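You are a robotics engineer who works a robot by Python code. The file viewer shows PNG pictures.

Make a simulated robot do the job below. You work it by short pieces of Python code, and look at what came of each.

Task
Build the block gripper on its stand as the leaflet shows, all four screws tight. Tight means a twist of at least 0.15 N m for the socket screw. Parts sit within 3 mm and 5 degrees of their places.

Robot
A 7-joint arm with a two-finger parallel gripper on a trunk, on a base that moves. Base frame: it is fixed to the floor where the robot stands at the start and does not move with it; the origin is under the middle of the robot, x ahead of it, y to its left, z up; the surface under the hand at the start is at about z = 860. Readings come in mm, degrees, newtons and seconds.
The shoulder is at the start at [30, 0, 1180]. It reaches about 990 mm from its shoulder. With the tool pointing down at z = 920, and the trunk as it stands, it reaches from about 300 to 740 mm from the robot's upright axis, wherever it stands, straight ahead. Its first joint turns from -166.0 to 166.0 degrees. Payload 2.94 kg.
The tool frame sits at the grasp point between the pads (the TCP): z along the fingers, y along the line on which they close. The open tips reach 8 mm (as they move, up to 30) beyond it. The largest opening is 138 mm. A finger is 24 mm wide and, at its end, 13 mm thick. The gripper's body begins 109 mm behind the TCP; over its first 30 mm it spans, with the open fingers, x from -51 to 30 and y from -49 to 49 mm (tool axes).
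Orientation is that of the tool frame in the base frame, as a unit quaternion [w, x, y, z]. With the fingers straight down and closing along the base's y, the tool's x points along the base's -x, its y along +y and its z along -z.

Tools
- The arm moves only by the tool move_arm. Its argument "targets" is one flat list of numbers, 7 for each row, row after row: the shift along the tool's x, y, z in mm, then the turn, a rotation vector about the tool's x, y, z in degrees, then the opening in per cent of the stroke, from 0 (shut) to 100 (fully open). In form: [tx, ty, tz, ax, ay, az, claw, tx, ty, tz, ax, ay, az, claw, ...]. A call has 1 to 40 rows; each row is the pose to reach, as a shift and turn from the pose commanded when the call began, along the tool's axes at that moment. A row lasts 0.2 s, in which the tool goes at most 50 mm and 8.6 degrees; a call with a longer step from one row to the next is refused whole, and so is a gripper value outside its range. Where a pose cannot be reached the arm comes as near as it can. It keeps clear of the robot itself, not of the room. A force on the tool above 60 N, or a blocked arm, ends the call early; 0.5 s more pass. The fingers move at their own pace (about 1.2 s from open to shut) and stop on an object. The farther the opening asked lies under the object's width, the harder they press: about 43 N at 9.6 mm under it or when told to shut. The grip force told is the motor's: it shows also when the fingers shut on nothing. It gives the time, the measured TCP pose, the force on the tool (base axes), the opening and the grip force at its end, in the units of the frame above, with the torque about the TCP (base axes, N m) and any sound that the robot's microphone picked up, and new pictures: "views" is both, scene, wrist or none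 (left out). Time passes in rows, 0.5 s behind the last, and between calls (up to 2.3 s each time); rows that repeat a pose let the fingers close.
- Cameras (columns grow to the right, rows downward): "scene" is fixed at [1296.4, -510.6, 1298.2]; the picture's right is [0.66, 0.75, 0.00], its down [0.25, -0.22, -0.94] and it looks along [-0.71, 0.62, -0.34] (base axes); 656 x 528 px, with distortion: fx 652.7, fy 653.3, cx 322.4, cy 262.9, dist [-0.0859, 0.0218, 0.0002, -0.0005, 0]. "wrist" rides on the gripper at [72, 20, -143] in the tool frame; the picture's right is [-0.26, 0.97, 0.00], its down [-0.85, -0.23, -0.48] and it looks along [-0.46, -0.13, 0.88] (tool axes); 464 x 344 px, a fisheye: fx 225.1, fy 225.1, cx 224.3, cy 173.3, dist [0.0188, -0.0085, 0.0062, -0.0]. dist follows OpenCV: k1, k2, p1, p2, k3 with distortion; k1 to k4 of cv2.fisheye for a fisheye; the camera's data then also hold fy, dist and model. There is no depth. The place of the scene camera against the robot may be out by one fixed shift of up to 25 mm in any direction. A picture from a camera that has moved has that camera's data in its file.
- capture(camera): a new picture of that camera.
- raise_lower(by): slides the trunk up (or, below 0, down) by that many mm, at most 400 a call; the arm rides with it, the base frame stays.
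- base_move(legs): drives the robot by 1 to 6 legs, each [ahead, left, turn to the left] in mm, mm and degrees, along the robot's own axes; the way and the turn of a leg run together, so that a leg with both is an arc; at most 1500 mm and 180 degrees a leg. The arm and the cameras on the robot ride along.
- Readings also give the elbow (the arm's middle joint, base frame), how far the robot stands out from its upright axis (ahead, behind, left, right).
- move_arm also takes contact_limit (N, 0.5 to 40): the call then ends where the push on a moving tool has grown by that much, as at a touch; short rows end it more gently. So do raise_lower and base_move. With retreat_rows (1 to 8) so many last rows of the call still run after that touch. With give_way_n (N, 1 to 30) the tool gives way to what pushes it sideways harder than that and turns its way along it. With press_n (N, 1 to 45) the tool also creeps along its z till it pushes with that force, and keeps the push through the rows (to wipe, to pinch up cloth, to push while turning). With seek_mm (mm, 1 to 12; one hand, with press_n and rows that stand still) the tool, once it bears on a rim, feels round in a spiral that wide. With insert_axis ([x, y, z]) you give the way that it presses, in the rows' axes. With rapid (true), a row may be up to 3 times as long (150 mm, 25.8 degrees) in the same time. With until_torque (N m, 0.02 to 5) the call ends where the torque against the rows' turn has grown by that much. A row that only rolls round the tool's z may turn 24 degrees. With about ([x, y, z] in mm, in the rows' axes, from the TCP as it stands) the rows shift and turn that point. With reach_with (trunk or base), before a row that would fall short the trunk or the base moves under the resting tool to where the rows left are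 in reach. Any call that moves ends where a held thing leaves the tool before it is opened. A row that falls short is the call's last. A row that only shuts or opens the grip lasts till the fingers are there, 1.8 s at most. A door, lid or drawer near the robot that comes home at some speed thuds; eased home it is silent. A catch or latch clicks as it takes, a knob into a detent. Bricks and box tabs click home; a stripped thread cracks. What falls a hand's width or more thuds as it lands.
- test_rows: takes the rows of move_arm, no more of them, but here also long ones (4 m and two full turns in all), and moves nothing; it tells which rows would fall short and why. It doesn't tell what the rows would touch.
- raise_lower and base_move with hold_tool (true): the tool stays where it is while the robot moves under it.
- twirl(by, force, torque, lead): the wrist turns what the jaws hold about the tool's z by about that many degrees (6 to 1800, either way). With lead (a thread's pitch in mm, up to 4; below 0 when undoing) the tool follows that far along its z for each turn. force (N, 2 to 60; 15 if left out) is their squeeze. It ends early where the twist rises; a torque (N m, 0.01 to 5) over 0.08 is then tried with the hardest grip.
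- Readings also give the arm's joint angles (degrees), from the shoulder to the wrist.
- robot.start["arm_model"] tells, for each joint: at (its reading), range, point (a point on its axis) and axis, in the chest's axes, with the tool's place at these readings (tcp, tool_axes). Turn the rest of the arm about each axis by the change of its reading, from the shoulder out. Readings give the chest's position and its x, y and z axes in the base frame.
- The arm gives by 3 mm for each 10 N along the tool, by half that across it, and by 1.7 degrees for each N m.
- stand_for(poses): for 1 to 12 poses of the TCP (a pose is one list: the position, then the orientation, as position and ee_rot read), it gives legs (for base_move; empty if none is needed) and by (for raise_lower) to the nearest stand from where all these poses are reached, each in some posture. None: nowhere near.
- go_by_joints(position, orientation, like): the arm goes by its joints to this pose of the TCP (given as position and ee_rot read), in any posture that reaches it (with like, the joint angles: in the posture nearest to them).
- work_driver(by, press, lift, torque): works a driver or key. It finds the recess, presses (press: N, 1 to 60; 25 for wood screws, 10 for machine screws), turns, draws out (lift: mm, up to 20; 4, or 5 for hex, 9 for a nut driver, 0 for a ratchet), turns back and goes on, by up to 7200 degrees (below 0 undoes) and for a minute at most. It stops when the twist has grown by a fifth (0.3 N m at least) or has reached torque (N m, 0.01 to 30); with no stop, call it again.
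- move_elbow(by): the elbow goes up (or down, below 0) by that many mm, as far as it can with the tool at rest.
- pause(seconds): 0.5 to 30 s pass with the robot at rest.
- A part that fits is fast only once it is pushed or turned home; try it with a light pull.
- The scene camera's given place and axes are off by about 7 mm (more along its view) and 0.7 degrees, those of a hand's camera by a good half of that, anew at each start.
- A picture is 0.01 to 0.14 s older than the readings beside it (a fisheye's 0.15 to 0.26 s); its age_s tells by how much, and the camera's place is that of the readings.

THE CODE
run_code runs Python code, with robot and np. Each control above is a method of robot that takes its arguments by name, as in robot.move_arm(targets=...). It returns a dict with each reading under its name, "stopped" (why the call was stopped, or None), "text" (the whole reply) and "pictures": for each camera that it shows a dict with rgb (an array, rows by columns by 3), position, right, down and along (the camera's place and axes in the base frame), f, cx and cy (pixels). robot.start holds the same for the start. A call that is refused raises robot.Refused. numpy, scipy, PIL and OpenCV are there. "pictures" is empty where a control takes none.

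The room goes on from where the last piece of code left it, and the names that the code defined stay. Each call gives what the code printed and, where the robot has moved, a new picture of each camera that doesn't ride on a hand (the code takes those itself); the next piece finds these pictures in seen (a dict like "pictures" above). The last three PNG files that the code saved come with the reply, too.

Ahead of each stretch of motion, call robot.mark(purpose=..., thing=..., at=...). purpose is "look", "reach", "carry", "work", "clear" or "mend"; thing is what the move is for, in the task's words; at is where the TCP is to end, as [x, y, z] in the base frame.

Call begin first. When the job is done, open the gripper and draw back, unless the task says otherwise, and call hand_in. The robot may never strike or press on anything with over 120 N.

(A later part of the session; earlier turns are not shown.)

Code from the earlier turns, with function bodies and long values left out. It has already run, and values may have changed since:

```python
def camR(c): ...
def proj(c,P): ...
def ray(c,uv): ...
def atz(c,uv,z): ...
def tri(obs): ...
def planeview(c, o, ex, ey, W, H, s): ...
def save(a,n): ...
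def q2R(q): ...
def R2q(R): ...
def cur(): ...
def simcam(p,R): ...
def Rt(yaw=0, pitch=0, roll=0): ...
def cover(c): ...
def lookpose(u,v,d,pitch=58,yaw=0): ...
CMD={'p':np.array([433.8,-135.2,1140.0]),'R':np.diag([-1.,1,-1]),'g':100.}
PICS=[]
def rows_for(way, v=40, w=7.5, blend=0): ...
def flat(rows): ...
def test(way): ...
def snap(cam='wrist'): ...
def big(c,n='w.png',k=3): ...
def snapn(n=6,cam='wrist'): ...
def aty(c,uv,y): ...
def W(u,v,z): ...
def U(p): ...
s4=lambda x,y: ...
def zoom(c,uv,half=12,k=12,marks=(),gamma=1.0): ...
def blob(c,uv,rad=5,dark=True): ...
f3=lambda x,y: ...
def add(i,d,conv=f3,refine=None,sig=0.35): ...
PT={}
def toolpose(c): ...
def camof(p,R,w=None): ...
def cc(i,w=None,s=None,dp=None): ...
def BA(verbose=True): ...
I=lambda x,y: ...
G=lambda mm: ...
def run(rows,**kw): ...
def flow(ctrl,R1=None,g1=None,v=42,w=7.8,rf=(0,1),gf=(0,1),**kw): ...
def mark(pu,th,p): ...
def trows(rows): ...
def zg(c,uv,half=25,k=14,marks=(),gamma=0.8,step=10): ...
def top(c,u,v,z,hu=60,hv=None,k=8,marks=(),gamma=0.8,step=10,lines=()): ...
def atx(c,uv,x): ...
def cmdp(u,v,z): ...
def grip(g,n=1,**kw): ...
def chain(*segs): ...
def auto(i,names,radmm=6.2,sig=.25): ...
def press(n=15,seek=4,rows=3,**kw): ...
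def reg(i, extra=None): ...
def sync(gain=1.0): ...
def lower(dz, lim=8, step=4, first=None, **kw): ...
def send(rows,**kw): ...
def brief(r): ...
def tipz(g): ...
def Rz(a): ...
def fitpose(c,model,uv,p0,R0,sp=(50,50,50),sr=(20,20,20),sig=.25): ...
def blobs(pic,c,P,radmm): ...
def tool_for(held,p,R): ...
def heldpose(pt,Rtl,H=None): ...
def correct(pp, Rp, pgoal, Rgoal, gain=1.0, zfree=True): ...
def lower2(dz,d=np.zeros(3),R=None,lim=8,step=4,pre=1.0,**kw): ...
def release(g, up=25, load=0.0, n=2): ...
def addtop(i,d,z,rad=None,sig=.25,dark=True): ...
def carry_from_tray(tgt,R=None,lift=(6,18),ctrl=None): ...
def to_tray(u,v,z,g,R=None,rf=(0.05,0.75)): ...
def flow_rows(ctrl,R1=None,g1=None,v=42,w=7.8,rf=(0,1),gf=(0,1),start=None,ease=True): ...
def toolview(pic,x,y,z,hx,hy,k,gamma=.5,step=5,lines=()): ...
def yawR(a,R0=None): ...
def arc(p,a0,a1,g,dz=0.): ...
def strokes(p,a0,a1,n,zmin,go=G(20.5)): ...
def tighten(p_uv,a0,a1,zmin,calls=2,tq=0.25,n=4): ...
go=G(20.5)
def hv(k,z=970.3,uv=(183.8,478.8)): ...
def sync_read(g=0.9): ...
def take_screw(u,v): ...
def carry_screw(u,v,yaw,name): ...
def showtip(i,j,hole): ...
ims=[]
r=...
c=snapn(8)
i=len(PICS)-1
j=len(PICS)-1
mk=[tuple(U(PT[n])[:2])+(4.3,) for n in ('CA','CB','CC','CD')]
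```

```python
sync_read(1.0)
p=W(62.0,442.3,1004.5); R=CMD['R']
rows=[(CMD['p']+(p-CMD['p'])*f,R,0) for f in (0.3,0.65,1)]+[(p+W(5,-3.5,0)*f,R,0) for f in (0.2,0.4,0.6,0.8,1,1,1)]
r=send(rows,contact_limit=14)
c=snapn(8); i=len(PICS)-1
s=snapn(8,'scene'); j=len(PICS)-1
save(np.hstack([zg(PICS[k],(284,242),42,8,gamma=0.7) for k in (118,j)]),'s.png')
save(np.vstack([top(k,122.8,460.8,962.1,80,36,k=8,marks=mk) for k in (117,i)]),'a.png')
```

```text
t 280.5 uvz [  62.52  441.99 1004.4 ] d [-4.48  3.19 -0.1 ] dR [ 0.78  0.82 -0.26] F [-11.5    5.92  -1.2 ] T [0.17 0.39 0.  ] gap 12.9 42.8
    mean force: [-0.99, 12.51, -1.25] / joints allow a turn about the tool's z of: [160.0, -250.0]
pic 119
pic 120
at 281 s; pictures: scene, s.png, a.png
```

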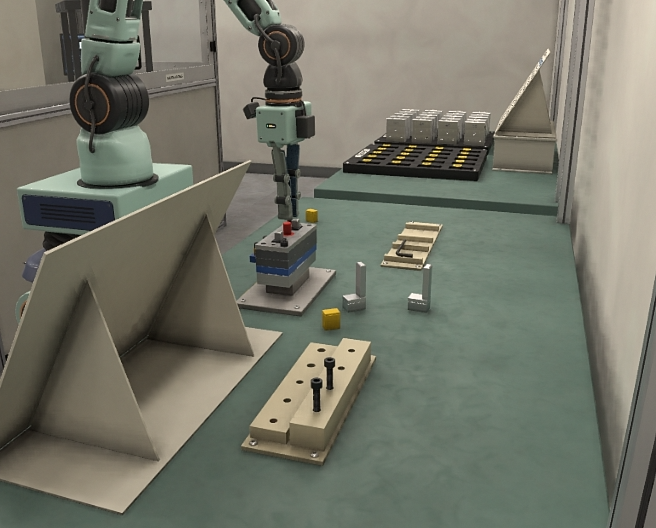

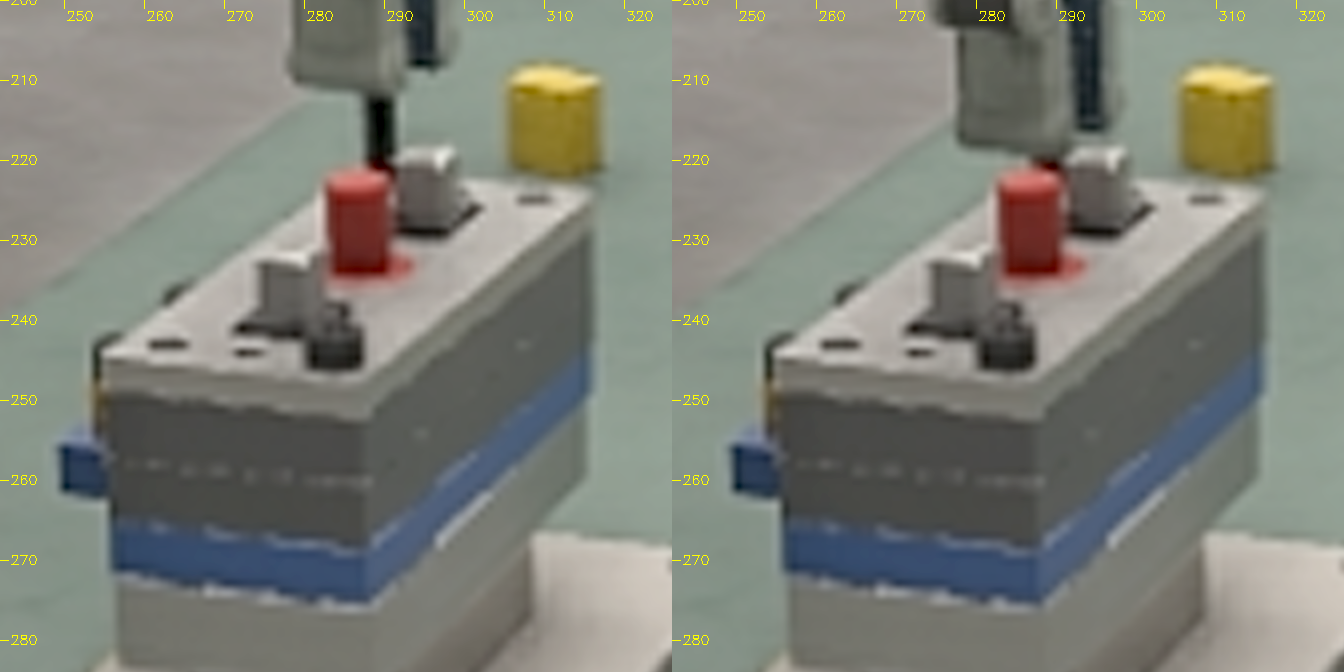

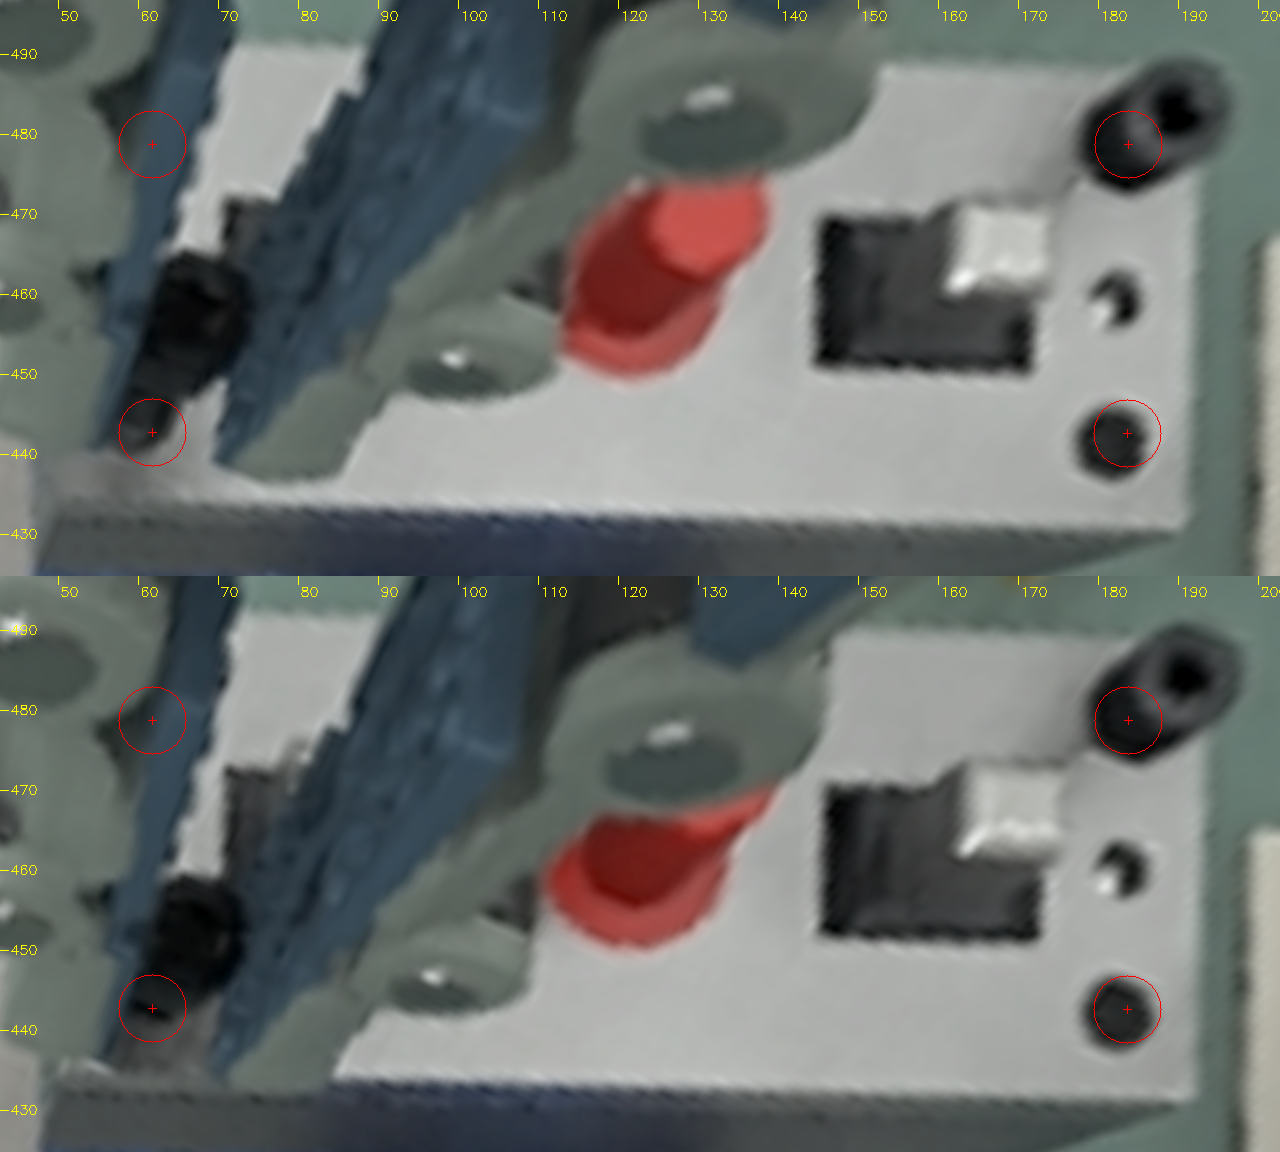

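```python
p=W(62.4,442.6,1004.5); R=Rt(-8)
rows=[(CMD['p']+(p-CMD['p'])*f,R,0) for f in (0.5,1)]+[(p-[0,0,dz],R,0) for dz in (3,6,9,11)]
r=send(rows,contact_limit=None) if False else send(rows[:2])
r=lower2(12,lim=6,step=3,pre=1)
```

```text
t 281.2 uvz [  61.13  442.01 1004.7 ] d [-1.27 -0.59  0.2 ] dR [ 0.05  0.47 -0.37] F [-2.3   0.46 -0.7 ] T [ 0.03  0.1  -0.02] gap 12.9 42.4
    joints allow a turn about the tool's z of: [160.0, -250.0]
t 282.5 uvz [  61.52  442.47 1001.  ] d [-0.88 -0.13  0.  ] dR [ 0.22  0.29 -0.26] F [-0.85  1.1   0.5 ] T [ 0.04  0.05 -0.05] gap 12.9 43.0
    joints allow a turn about the tool's z of: [160.0, -250.0] / stopped in row 4: the force on the tool changed by as much as was asked; the commanded pose now lies on the row's line, as far along as the tool got
at 282 s; pictures: scene
```

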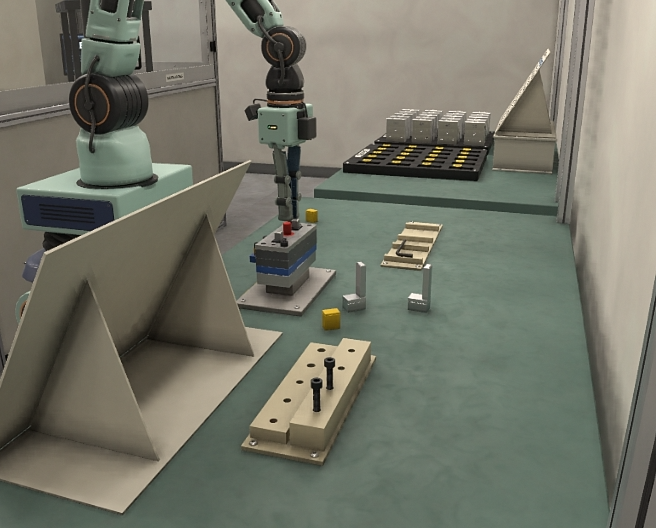

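```python
mark('mend','socket screw 1',W(183.6,479.0,993))
r=run(release(go,16,0)[:2])
tg=W(183.5,479.0,1010)
rows=flow_rows([CMD['p']+[0,0,35],W(183.5,479,1045),tg],Rt(-90),go,rf=(0.0,0.85))
print([tuple(int(x) for x in U(x[0])) for x in rows])
r=run(rows)
c=snapn(4); big(c)
```

```text
t 283.5 uvz [  61.49  442.61 1007.1 ] d [-0.91  0.01  0.5 ] dR [ 0.08  0.22 -0.15] F [-0.17  0.1  -0.8 ] T [-0.01  0.03  0.01] gap 20.5 0.1
    joints allow a turn about the tool's z of: [160.0, -250.0]
[(63, 442, 1012), (70, 445, 1021), (80, 448, 1026), (90, 451, 1030), (101, 454, 1032), (112, 457, 1033), (123, 460, 1034), (134, 464, 1034), (144, 467, 1033), (155, 470, 1031), (166, 473, 1028), (175, 476, 1023), (182, 478, 1014), (183, 478, 1010), (183, 479, 1010)]
t 286.7 uvz [ 183.9   479.63 1009.9 ] d [ 0.4   0.63 -0.1 ] dR [-0.21  0.14 -0.29] F [-0.45 -0.55  0.6 ] T [ 0.    0.   -0.01] gap 20.5 0.1
    joints allow a turn about the tool's z of: [150.0, -310.0]
pic 121
at 287 s; pictures: scene, w.png
```

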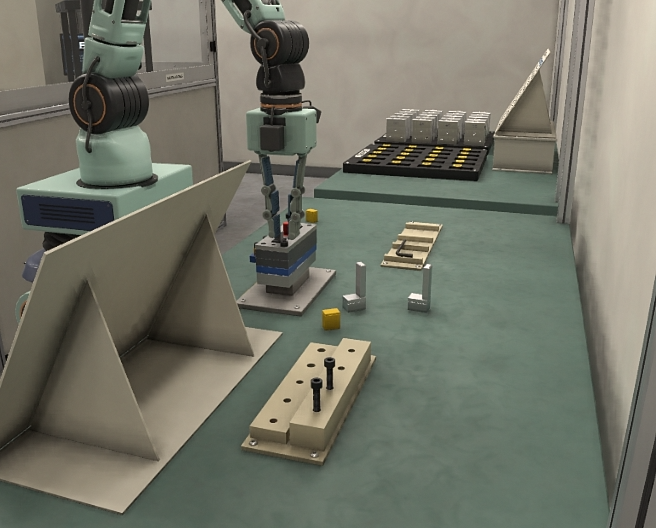

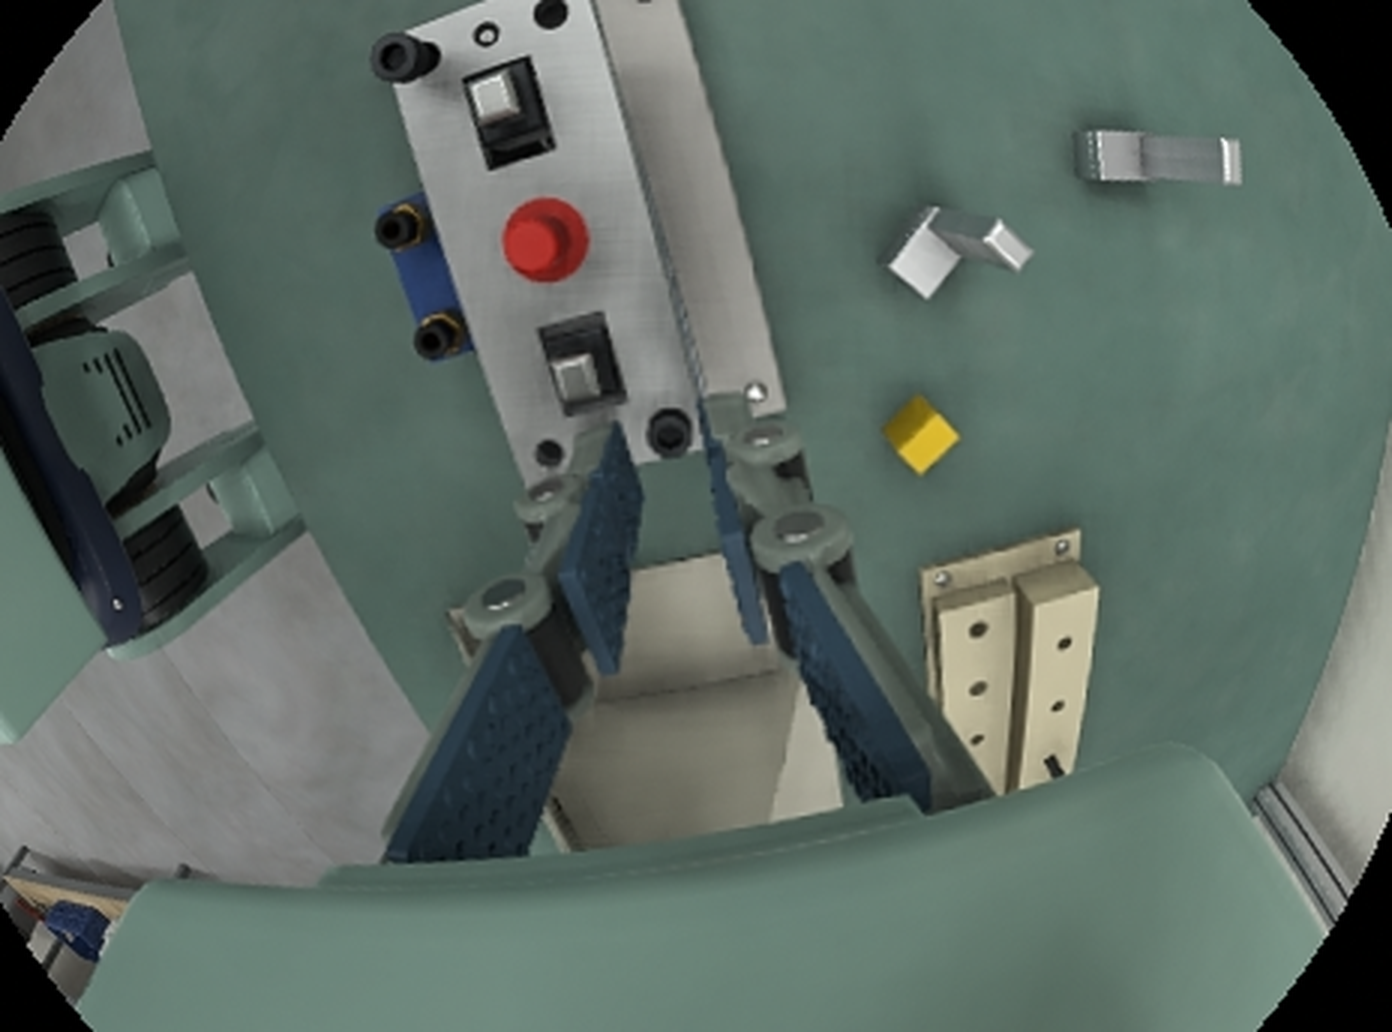

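```python
p=W(183.4,478.8,992.8)
r=send([(p+[0,0,9],Rt(-90),go),(p+[0,0,2],Rt(-90),go),(p,Rt(-90),go),(p,Rt(-90),0)]+[(p,Rt(a),0) for a in (-84,-76,-64,-46,-26,-10)])
r=send([(p,Rt(-10),go)]+arc(p,-10,-90,go)+[(p,Rt(-90),0)]+arc(p,-90,-10,0,-0.3))
```

```text
t 289.7 uvz [183.22 477.36 993.1 ] d [-0.18 -1.44  0.3 ] dR [-0.07  0.15 -0.82] F [2.83 0.04 2.7 ] T [ 0.    0.08 -0.31] gap 12.6 42.8
    joints allow a turn about the tool's z of: [230.0, -230.0]
t 293.0 uvz [183.15 477.05 992.1 ] d [-0.25 -1.75 -1.  ] dR [-0.11  0.04 -0.01] F [ 1.96 -2.36  1.  ] T [-0.04 -0.   -0.05] gap 12.6 42.5
    joints allow a turn about the tool's z of: [230.0, -230.0]
at 293 s; pictures: scene
```

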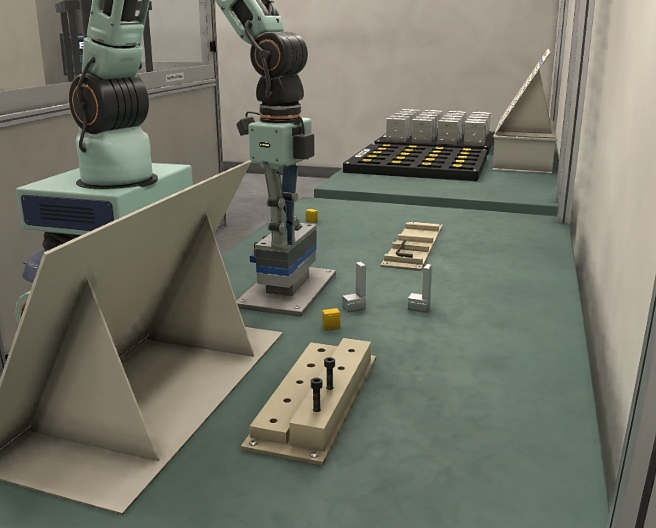

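```python
mark('mend','housing and cover',W(160,460.3,975))
r=run(release(go,24,0))
tg=W(160,460.3,1000)
rows=flow_rows([CMD['p']+[0,0,14],W(160,460.3,1035),tg],Rt(-91.4),G(72),rf=(0.0,0.7),gf=(0.2,0.8))
print([tuple(int(x) for x in U(x[0])) for x in rows])
r=run(rows)
c=snapn(6); i=len(PICS)-1; big(c)
save(top(i,122.8,460.8,962.1,80,60,k=8,marks=mk),'a.png')
```

```text
t 294.4 uvz [ 183.39  477.83 1017.4 ] d [-0.01 -0.97  0.3 ] dR [-0.25 -0.03 -0.12] F [-0.93  0.21 -0.1 ] T [-0.    0.01  0.01] gap 20.9 0.1
    joints allow a turn about the tool's z of: [180.0, -230.0]
[(183, 478, 1018), (182, 477, 1022), (180, 476, 1024), (178, 474, 1026), (175, 472, 1027), (173, 470, 1027), (170, 468, 1026), (168, 466, 1025), (166, 465, 1023), (164, 463, 1020), (162, 462, 1017), (162, 462, 1015), (160, 460, 1004), (160, 460, 1000), (160, 460, 1000)]
t 297.5 uvz [159.75 459.66 998.9 ] d [-0.25 -0.64 -1.1 ] dR [ 0.    0.   -0.49] F [-0.2   0.82 -0.5 ] T [0. 0. 0.] gap 71.5 0.0
    joints allow a turn about the tool's z of: [100.0, -310.0]
pic 122
at 298 s; pictures: scene, w.png, a.png
```

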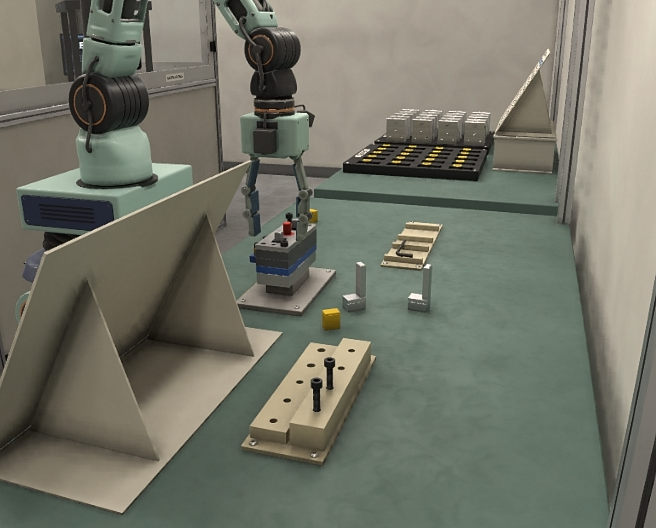

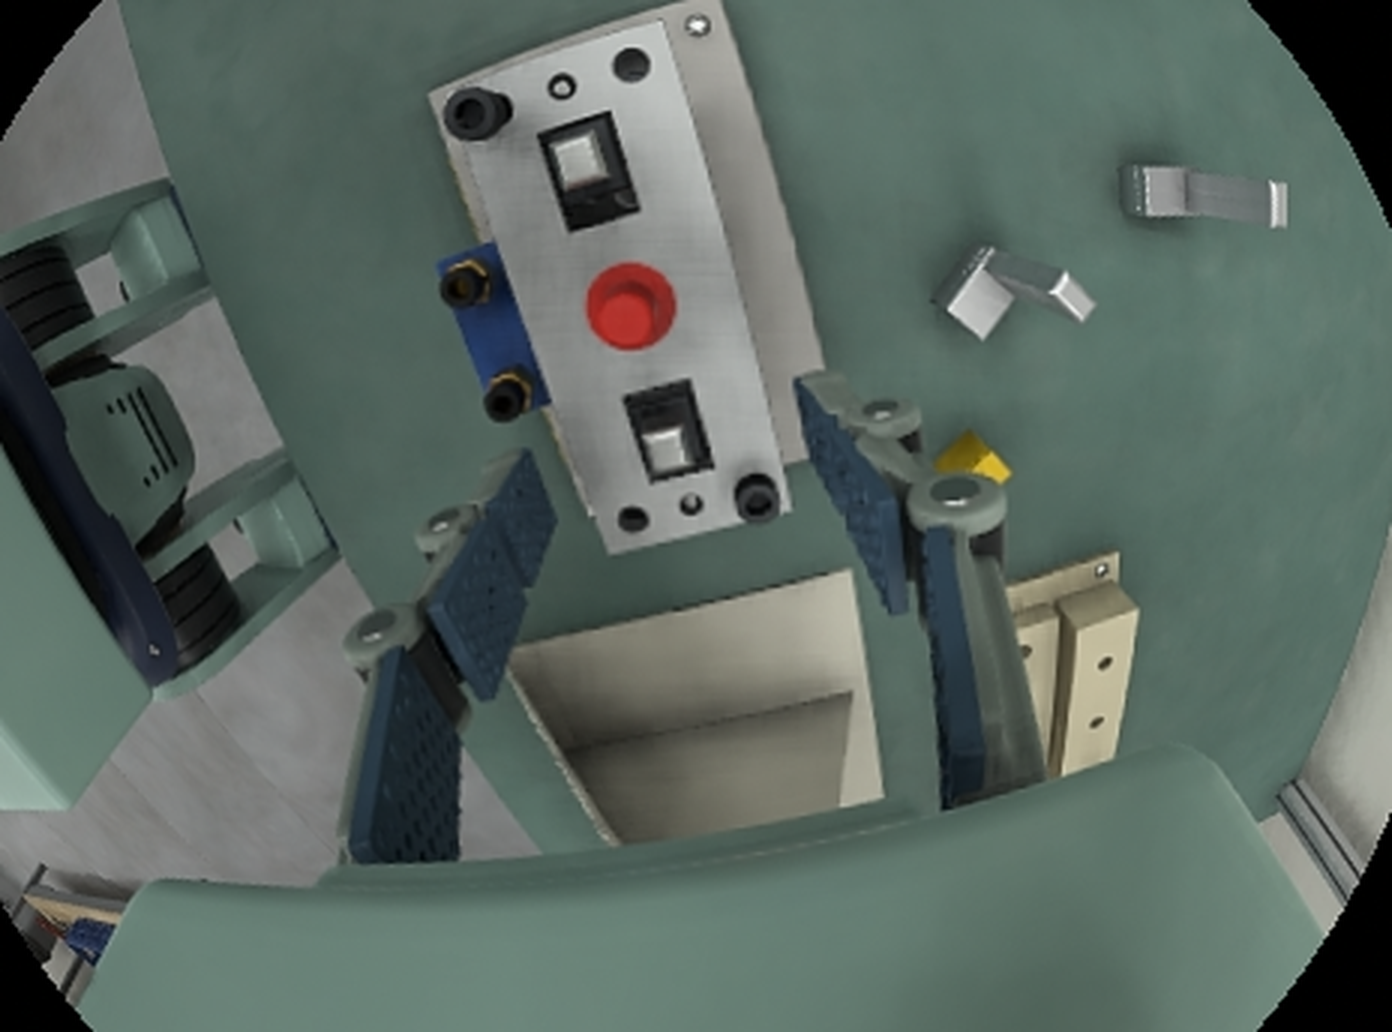

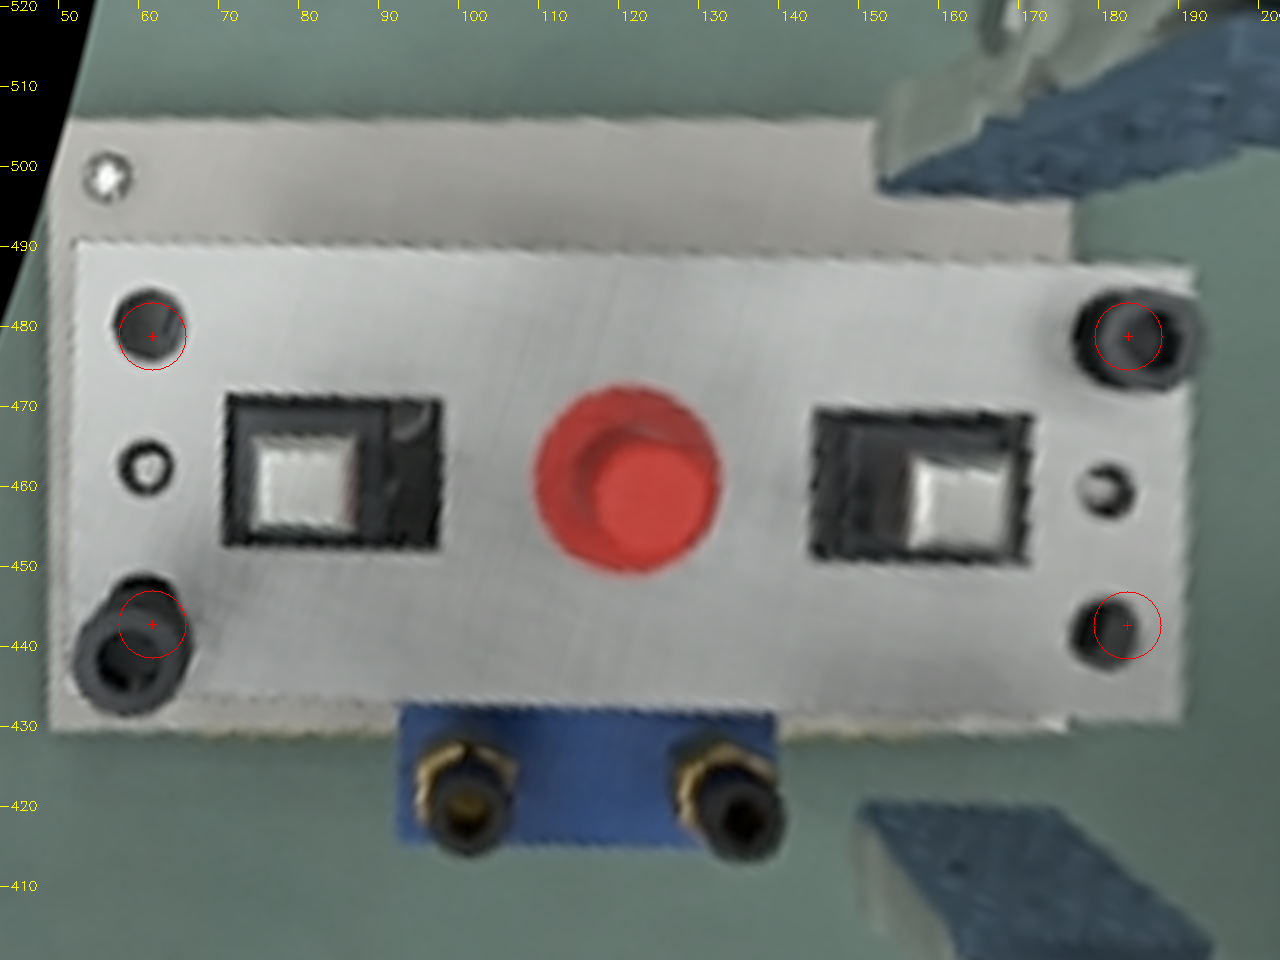

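```python
tg=W(163,460.4,976); R=Rt(-91.2)
r=run(flow_rows([CMD['p']+W(3,0,-4),tg],R,G(68),v=14,ease=False)+[(tg,R,G(68)),(tg,R,G(48))])
c=snapn(6); i0=len(PICS)-1
p=tg+W(1.9,0.5,0); R=Rt(-89.8)
r=send([(tg+(p-tg)*.5,Rt(-90.5),G(48))]+[(p,R,G(48))]*3)
c=snapn(6); i=len(PICS)-1
save(np.vstack([top(k,122.8,464.8,962.1,80,42,k=7,marks=mk) for k in (i0,i)]),'a.png')
s=snapn(8,'scene'); j=len(PICS)-1
save(np.hstack([zg(PICS[k],(284,252),42,8,gamma=0.7) for k in (94,j)]),'s.png')
```

```text
t 299.2 uvz [164.57 461.06 976.9 ] d [1.57 0.66 0.9 ] dR [ 0.    0.   -0.02] F [-0.33 -0.74  0.9 ] T [ 0.16 -0.14 -0.03] gap 57.5 42.1
    mean force: [-0.2, -0.09, 0.05] / joints allow a turn about the tool's z of: [150.0, -310.0]
pic 123
t 300.1 uvz [165.09 461.33 976.9 ] d [0.19 0.43 0.9 ] dR [ 0.04  0.16 -0.49] F [-1.24 -1.47  2.1 ] T [ 0.27 -0.17 -0.12] gap 57.5 41.7
    mean force: [-1.62, 1.27, 3.18] / joints allow a turn about the tool's z of: [150.0, -310.0]
pic 124
pic 125
at 300 s; pictures: scene, a.png, s.png
```

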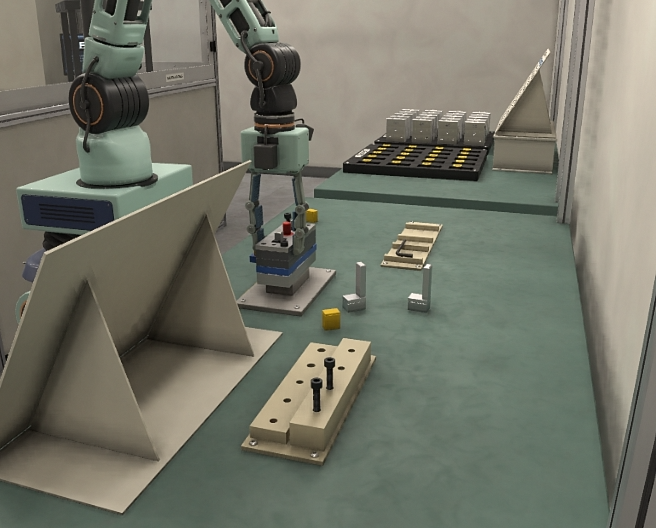

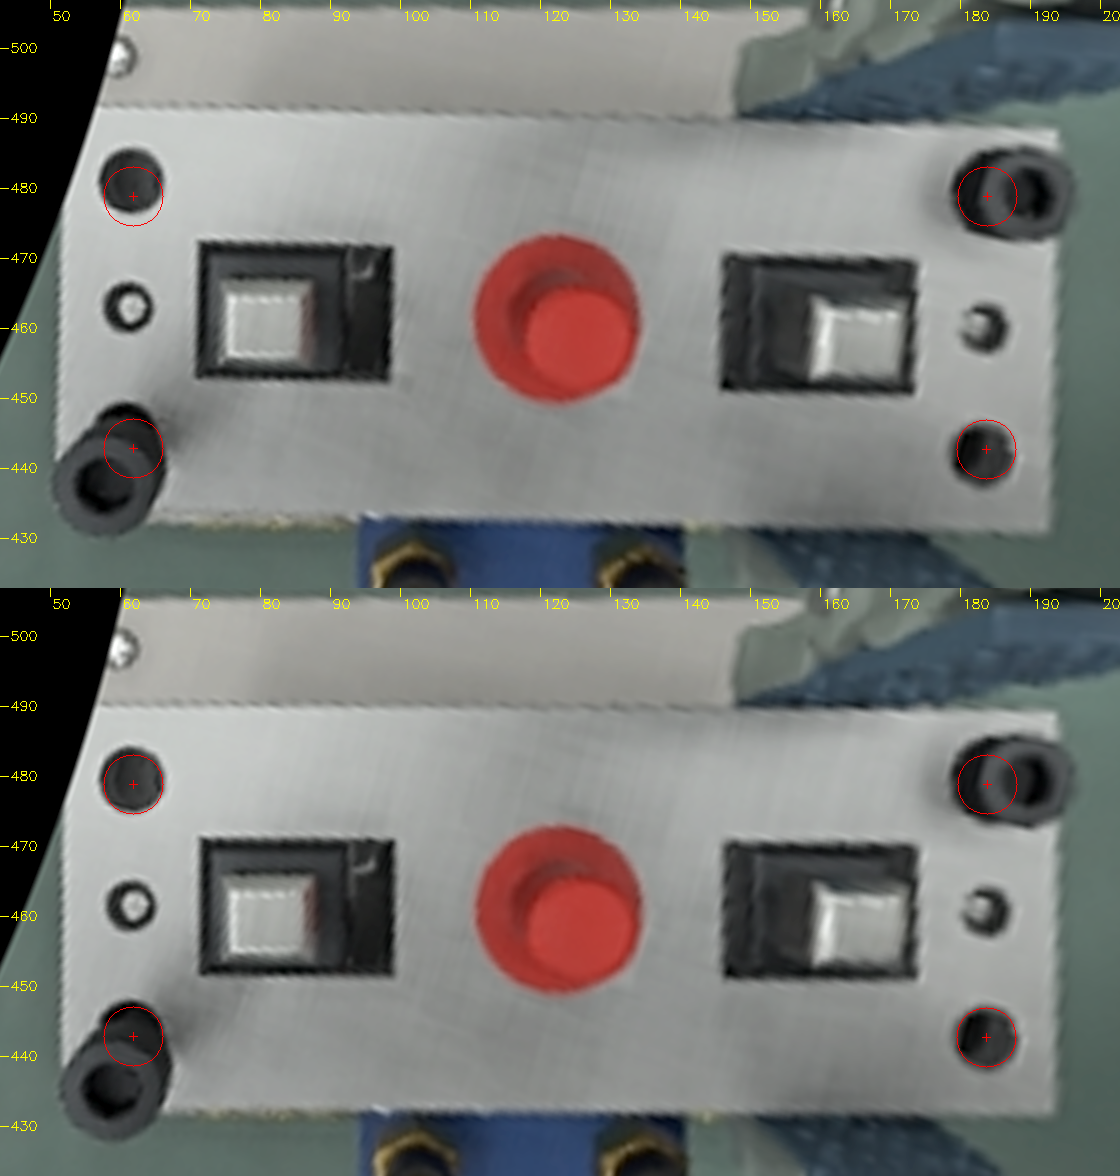

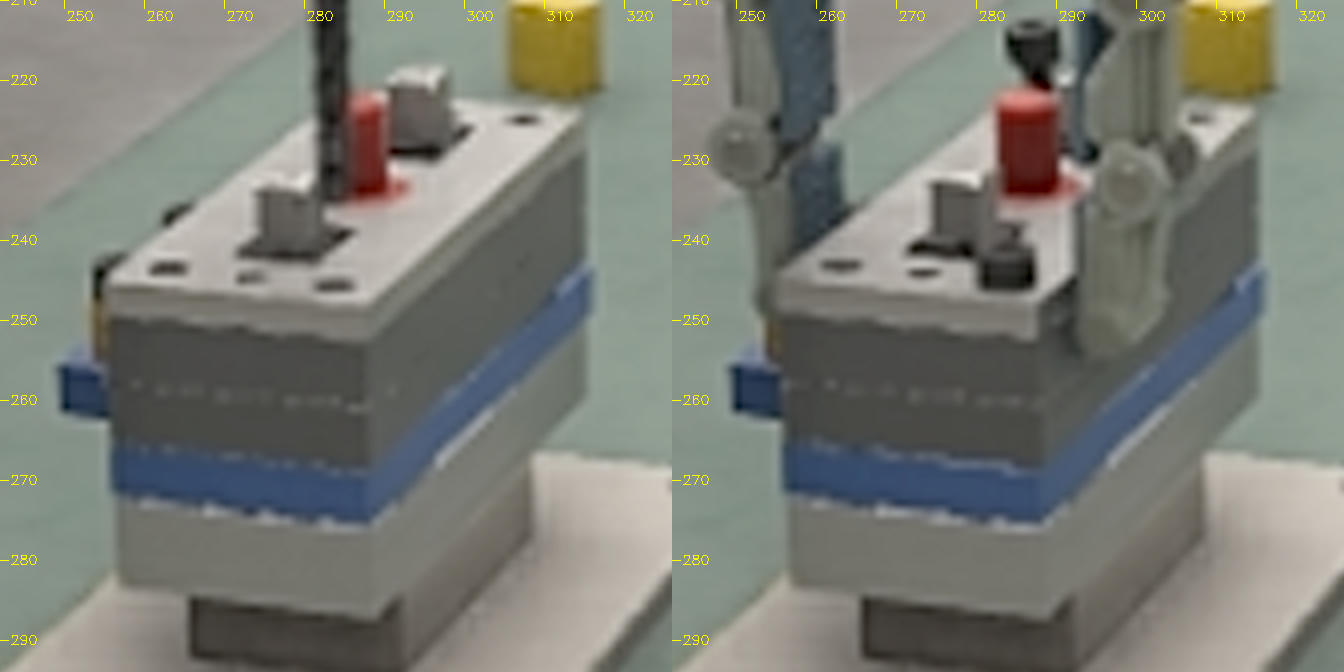

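```python
p=CMD['p']+W(1.6,0.0,0); R=Rt(-89.4)
r=send([(p,R,G(48))]*3)
c=snapn(8); i=len(PICS)-1
save(np.vstack([top(k,122.8,464.8,962.1,80,42,k=7,marks=mk) for k in (124,i)]),'a.png')
save(np.hstack([top(k,184,461,962.1,16,30,k=16,marks=mk,step=5) for k in (124,i)]),'b.png')
```

```text
t 300.8 uvz [164.43 460.44 976.1 ] d [-2.07 -0.46  0.1 ] dR [-0.01  0.26 -0.23] F [-2.41  1.23  1.3 ] T [0.09 0.42 0.06] gap 57.5 42.3
    mean force: [-1.63, 2.31, 3.06] / joints allow a turn about the tool's z of: [150.0, -310.0]
pic 126
at 301 s; pictures: scene, a.png, b.png
```

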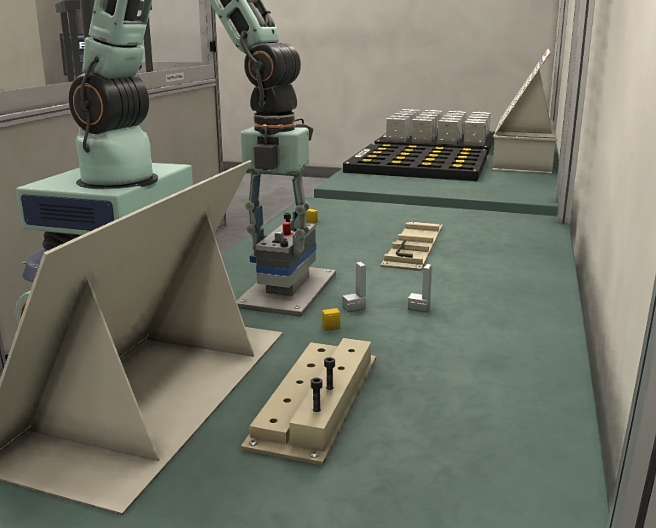

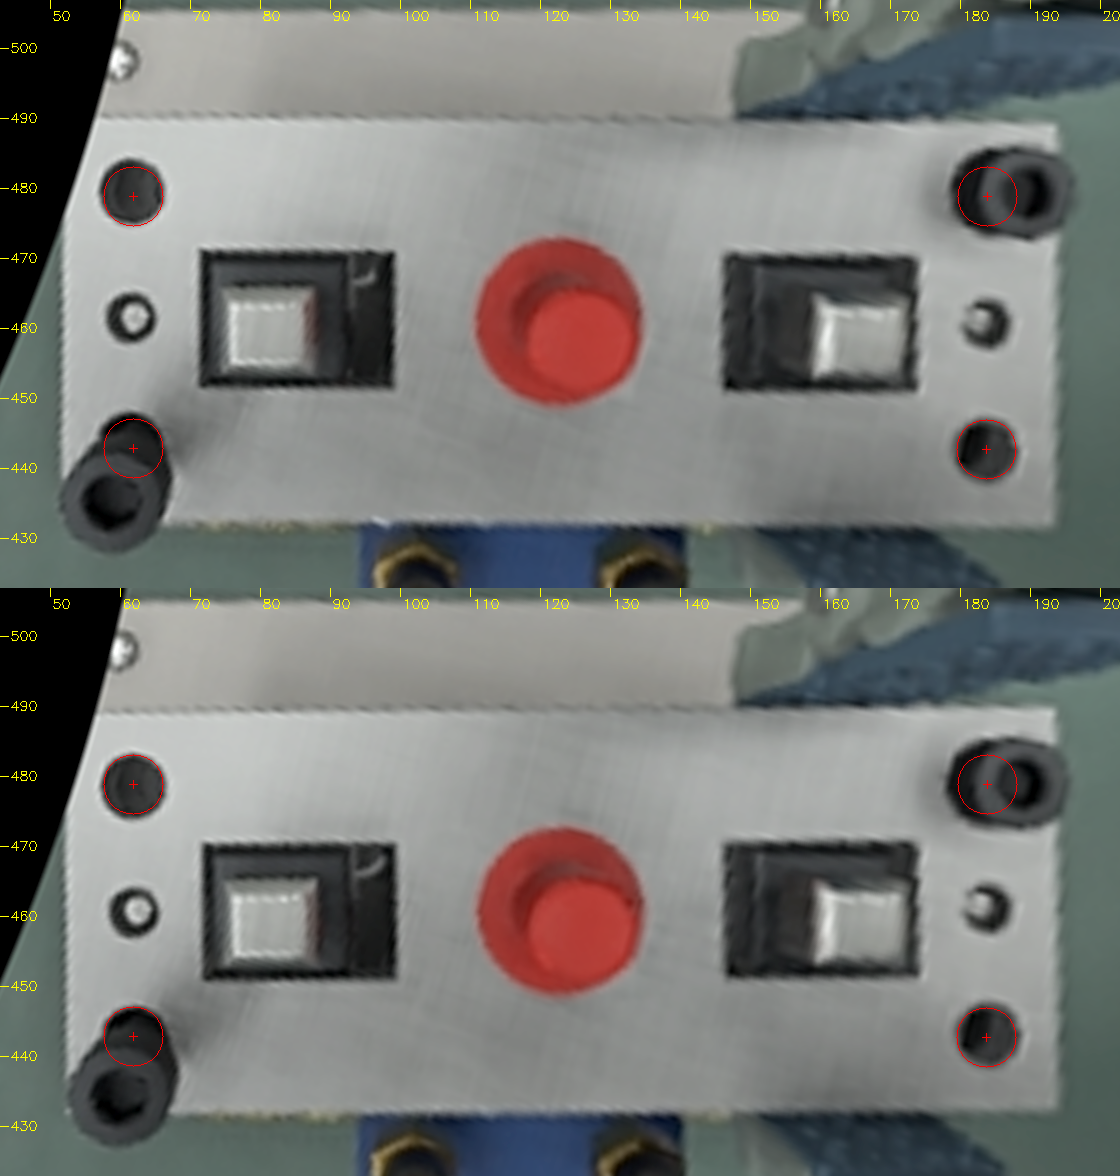

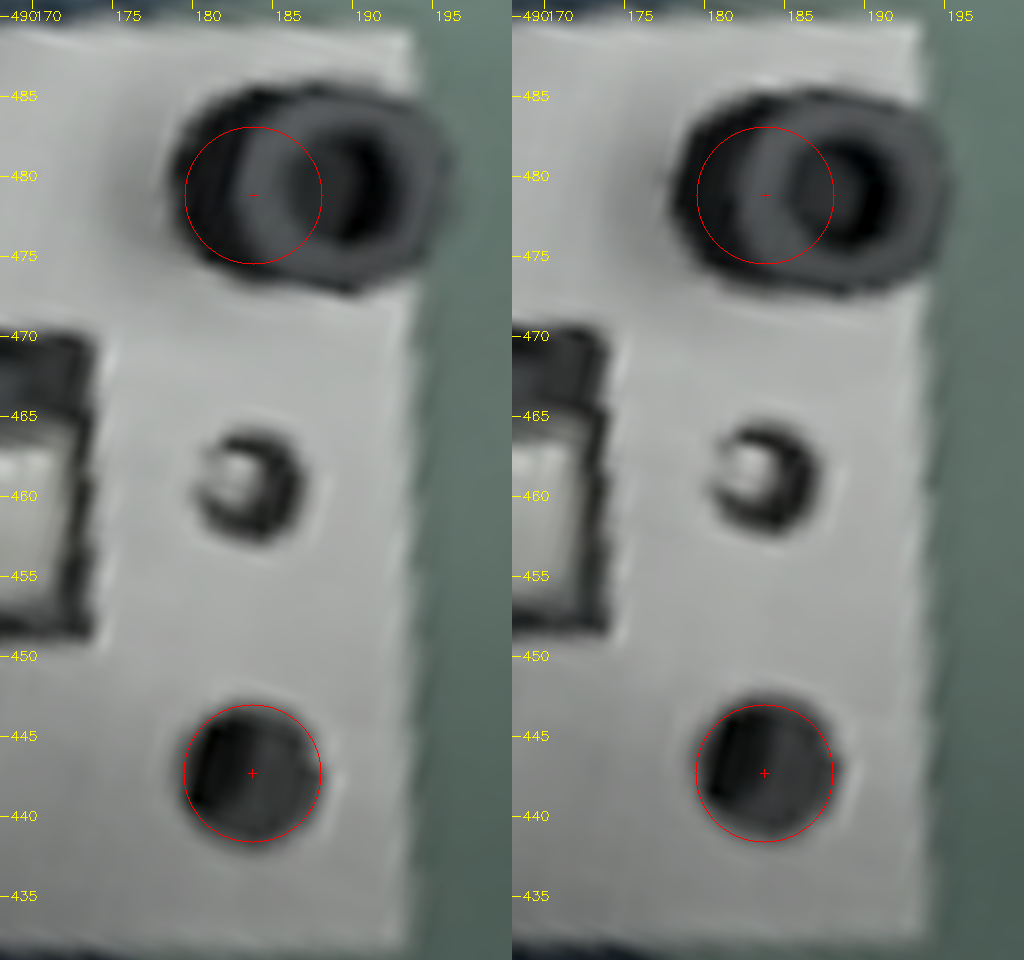

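```python
p0=CMD['p']-W(0.8,0,0)
r=run([(p0,CMD['R'],G(48)),(p0,CMD['R'],G(68)),(p0+[0,0,12],CMD['R'],G(68)),(p0+[0,0,36],CMD['R'],G(68))])
mark('mend','socket screw 1',W(183.7,479.2,993))
tg=W(183.8,479.3,1009)
rows=flow_rows([CMD['p']+[0,0,14],W(183.8,479.3,1032),tg],Rt(-14),go,rf=(0.05,0.9),gf=(0.0,0.4))
print([tuple(int(x) for x in U(x[0])) for x in rows])
r=run(rows)
c=snapn(6); i=len(PICS)-1
save(top(i,122.8,464.8,962.1,80,42,k=7,marks=mk),'a.png')
```

```text
t 302.3 uvz [ 163.91  461.7  1012.3 ] d [-1.79  0.8   0.3 ] dR [ 0.09  0.31 -0.23] F [-0.48  0.76  0.1 ] T [ 0.02  0.01 -0.03] gap 68.2 0.0
    joints allow a turn about the tool's z of: [100.0, -310.0]
[(166, 461, 1015), (167, 462, 1018), (169, 464, 1021), (171, 466, 1023), (173, 468, 1024), (175, 471, 1024), (178, 473, 1023), (180, 475, 1021), (181, 477, 1019), (183, 478, 1016), (183, 478, 1014), (183, 479, 1013), (183, 479, 1009), (183, 479, 1009)]
t 305.2 uvz [ 183.06  480.37 1010.3 ] d [-0.74  1.07  1.3 ] dR [-0.19 -0.17 -0.31] F [-0.32  0.43 -0.2 ] T [-0.02  0.01  0.05] gap 19.7 0.1
    joints allow a turn about the tool's z of: [180.0, -230.0]
pic 127
at 305 s; pictures: scene, a.png
```

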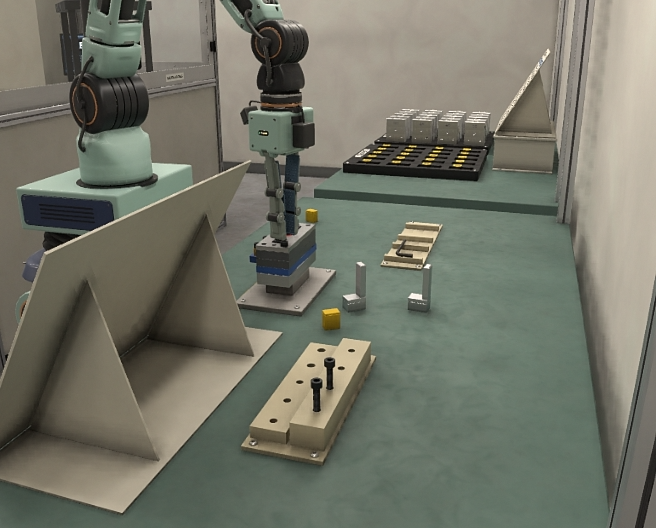

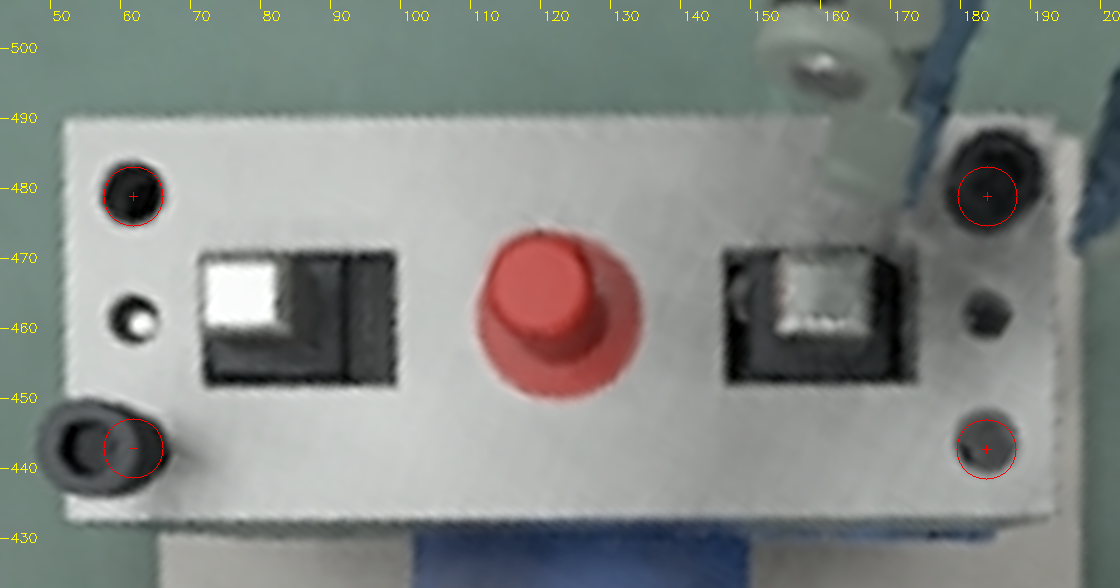

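```python
def final_stroke(p,a0,a1,n=3):
    # slow stroke; the twist is read at rest at a few points
    prof=[]; A=np.linspace(a0,a1,n+1)
    for k in range(n):
        r=send([(p,Rt(a),0) for a in np.linspace(A[k],A[k+1],4)[1:]]); prof.append((round(A[k+1]),r['torque'][2],r['finger_gap']))
    print(prof); return prof
p=W(183.9,479.0,992.6)
r=send([(p+[0,0,9],Rt(-14),go),(p+[0,0,2],Rt(-14),go),(p,Rt(-14),go),(p,Rt(-14),0)]+strokes(p,-14,-92,3,992.6))
prof=final_stroke(p,-14,-92,4)
c=snapn(6); i=len(PICS)-1
save(top(i,122.8,464.8,962.1,80,42,k=7,marks=mk),'a.png')
```

```text
t 315.2 uvz [184.63 478.72 993.6 ] d [ 0.73 -0.28  1.  ] dR [-0.02  0.26 -0.19] F [-2.6   0.53  0.  ] T [0.01 0.03 0.07] gap 12.7 42.8
    joints allow a turn about the tool's z of: [230.0, -230.0]
t 316.2 uvz [183.39 478.42 992.2 ] d [-0.51 -0.58 -0.4 ] dR [-0.29  0.18  0.22] F [-1.53 -1.18  3.  ] T [-0.06  0.02  0.11] gap 13.1 43.0
    joints allow a turn about the tool's z of: [210.0, -250.0]
t 317.1 uvz [183.09 479.07 993.1 ] d [-0.81  0.07  0.5 ] dR [-0.08  0.08  0.47] F [-1.13 -0.13  0.2 ] T [ 0.   -0.01  0.25] gap 12.8 42.4
    joints allow a turn about the tool's z of: [190.0, -270.0]
t 318.0 uvz [183.4 479.  993.1] d [-0.5  0.   0.5] dR [-0.14  0.18  0.07] F [ 1.11 -0.09 -0.2 ] T [ 0.01 -0.02  0.19] gap 13.3 42.7
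    joints allow a turn about the tool's z of: [170.0, -290.0]
t 318.9 uvz [185.75 479.21 992.6 ] d [1.85 0.21 0.  ] dR [-0.1  -0.05  0.02] F [ 3.52  0.21 -0.1 ] T [-0.08 -0.01  0.17] gap 13.3 42.7
    joints allow a turn about the tool's z of: [150.0, -310.0]
[(-34, 0.11, 13.1), (-53, 0.25, 12.8), (-72, 0.19, 13.3), (-92, 0.17, 13.3)]
pic 128
at 319 s; pictures: scene, a.png
```

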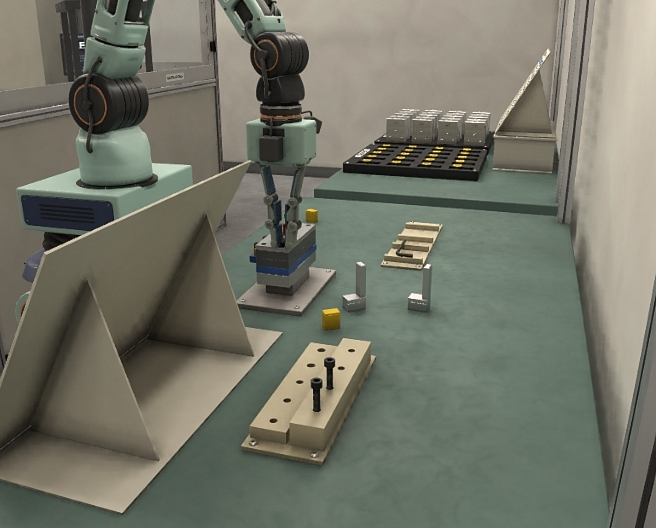

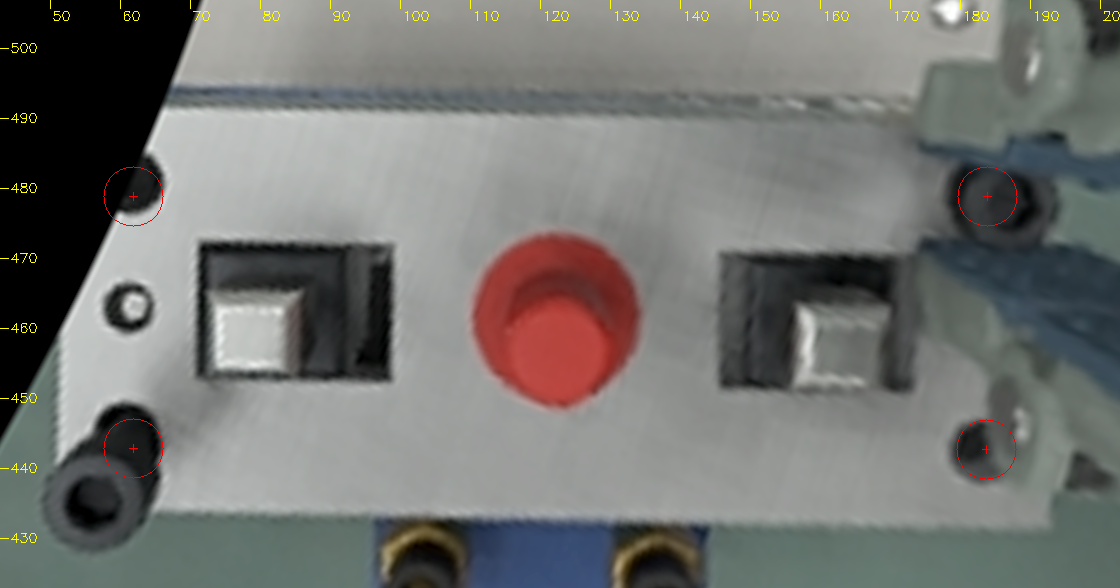

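```python
s=snapn(10,'scene'); j=len(PICS)-1; cs=cc(j)
mm=[proj(cs,W(61.85,442.8,z)) for z in (974.5,979)]
save(np.hstack([zg(PICS[k],(290,225),30,8,gamma=0.7,marks=mm) for k in (94,125,j)]),'s.png')
big(PICS[128])
```

```text
pic 129
at 319 s; pictures: s.png, w.png
```

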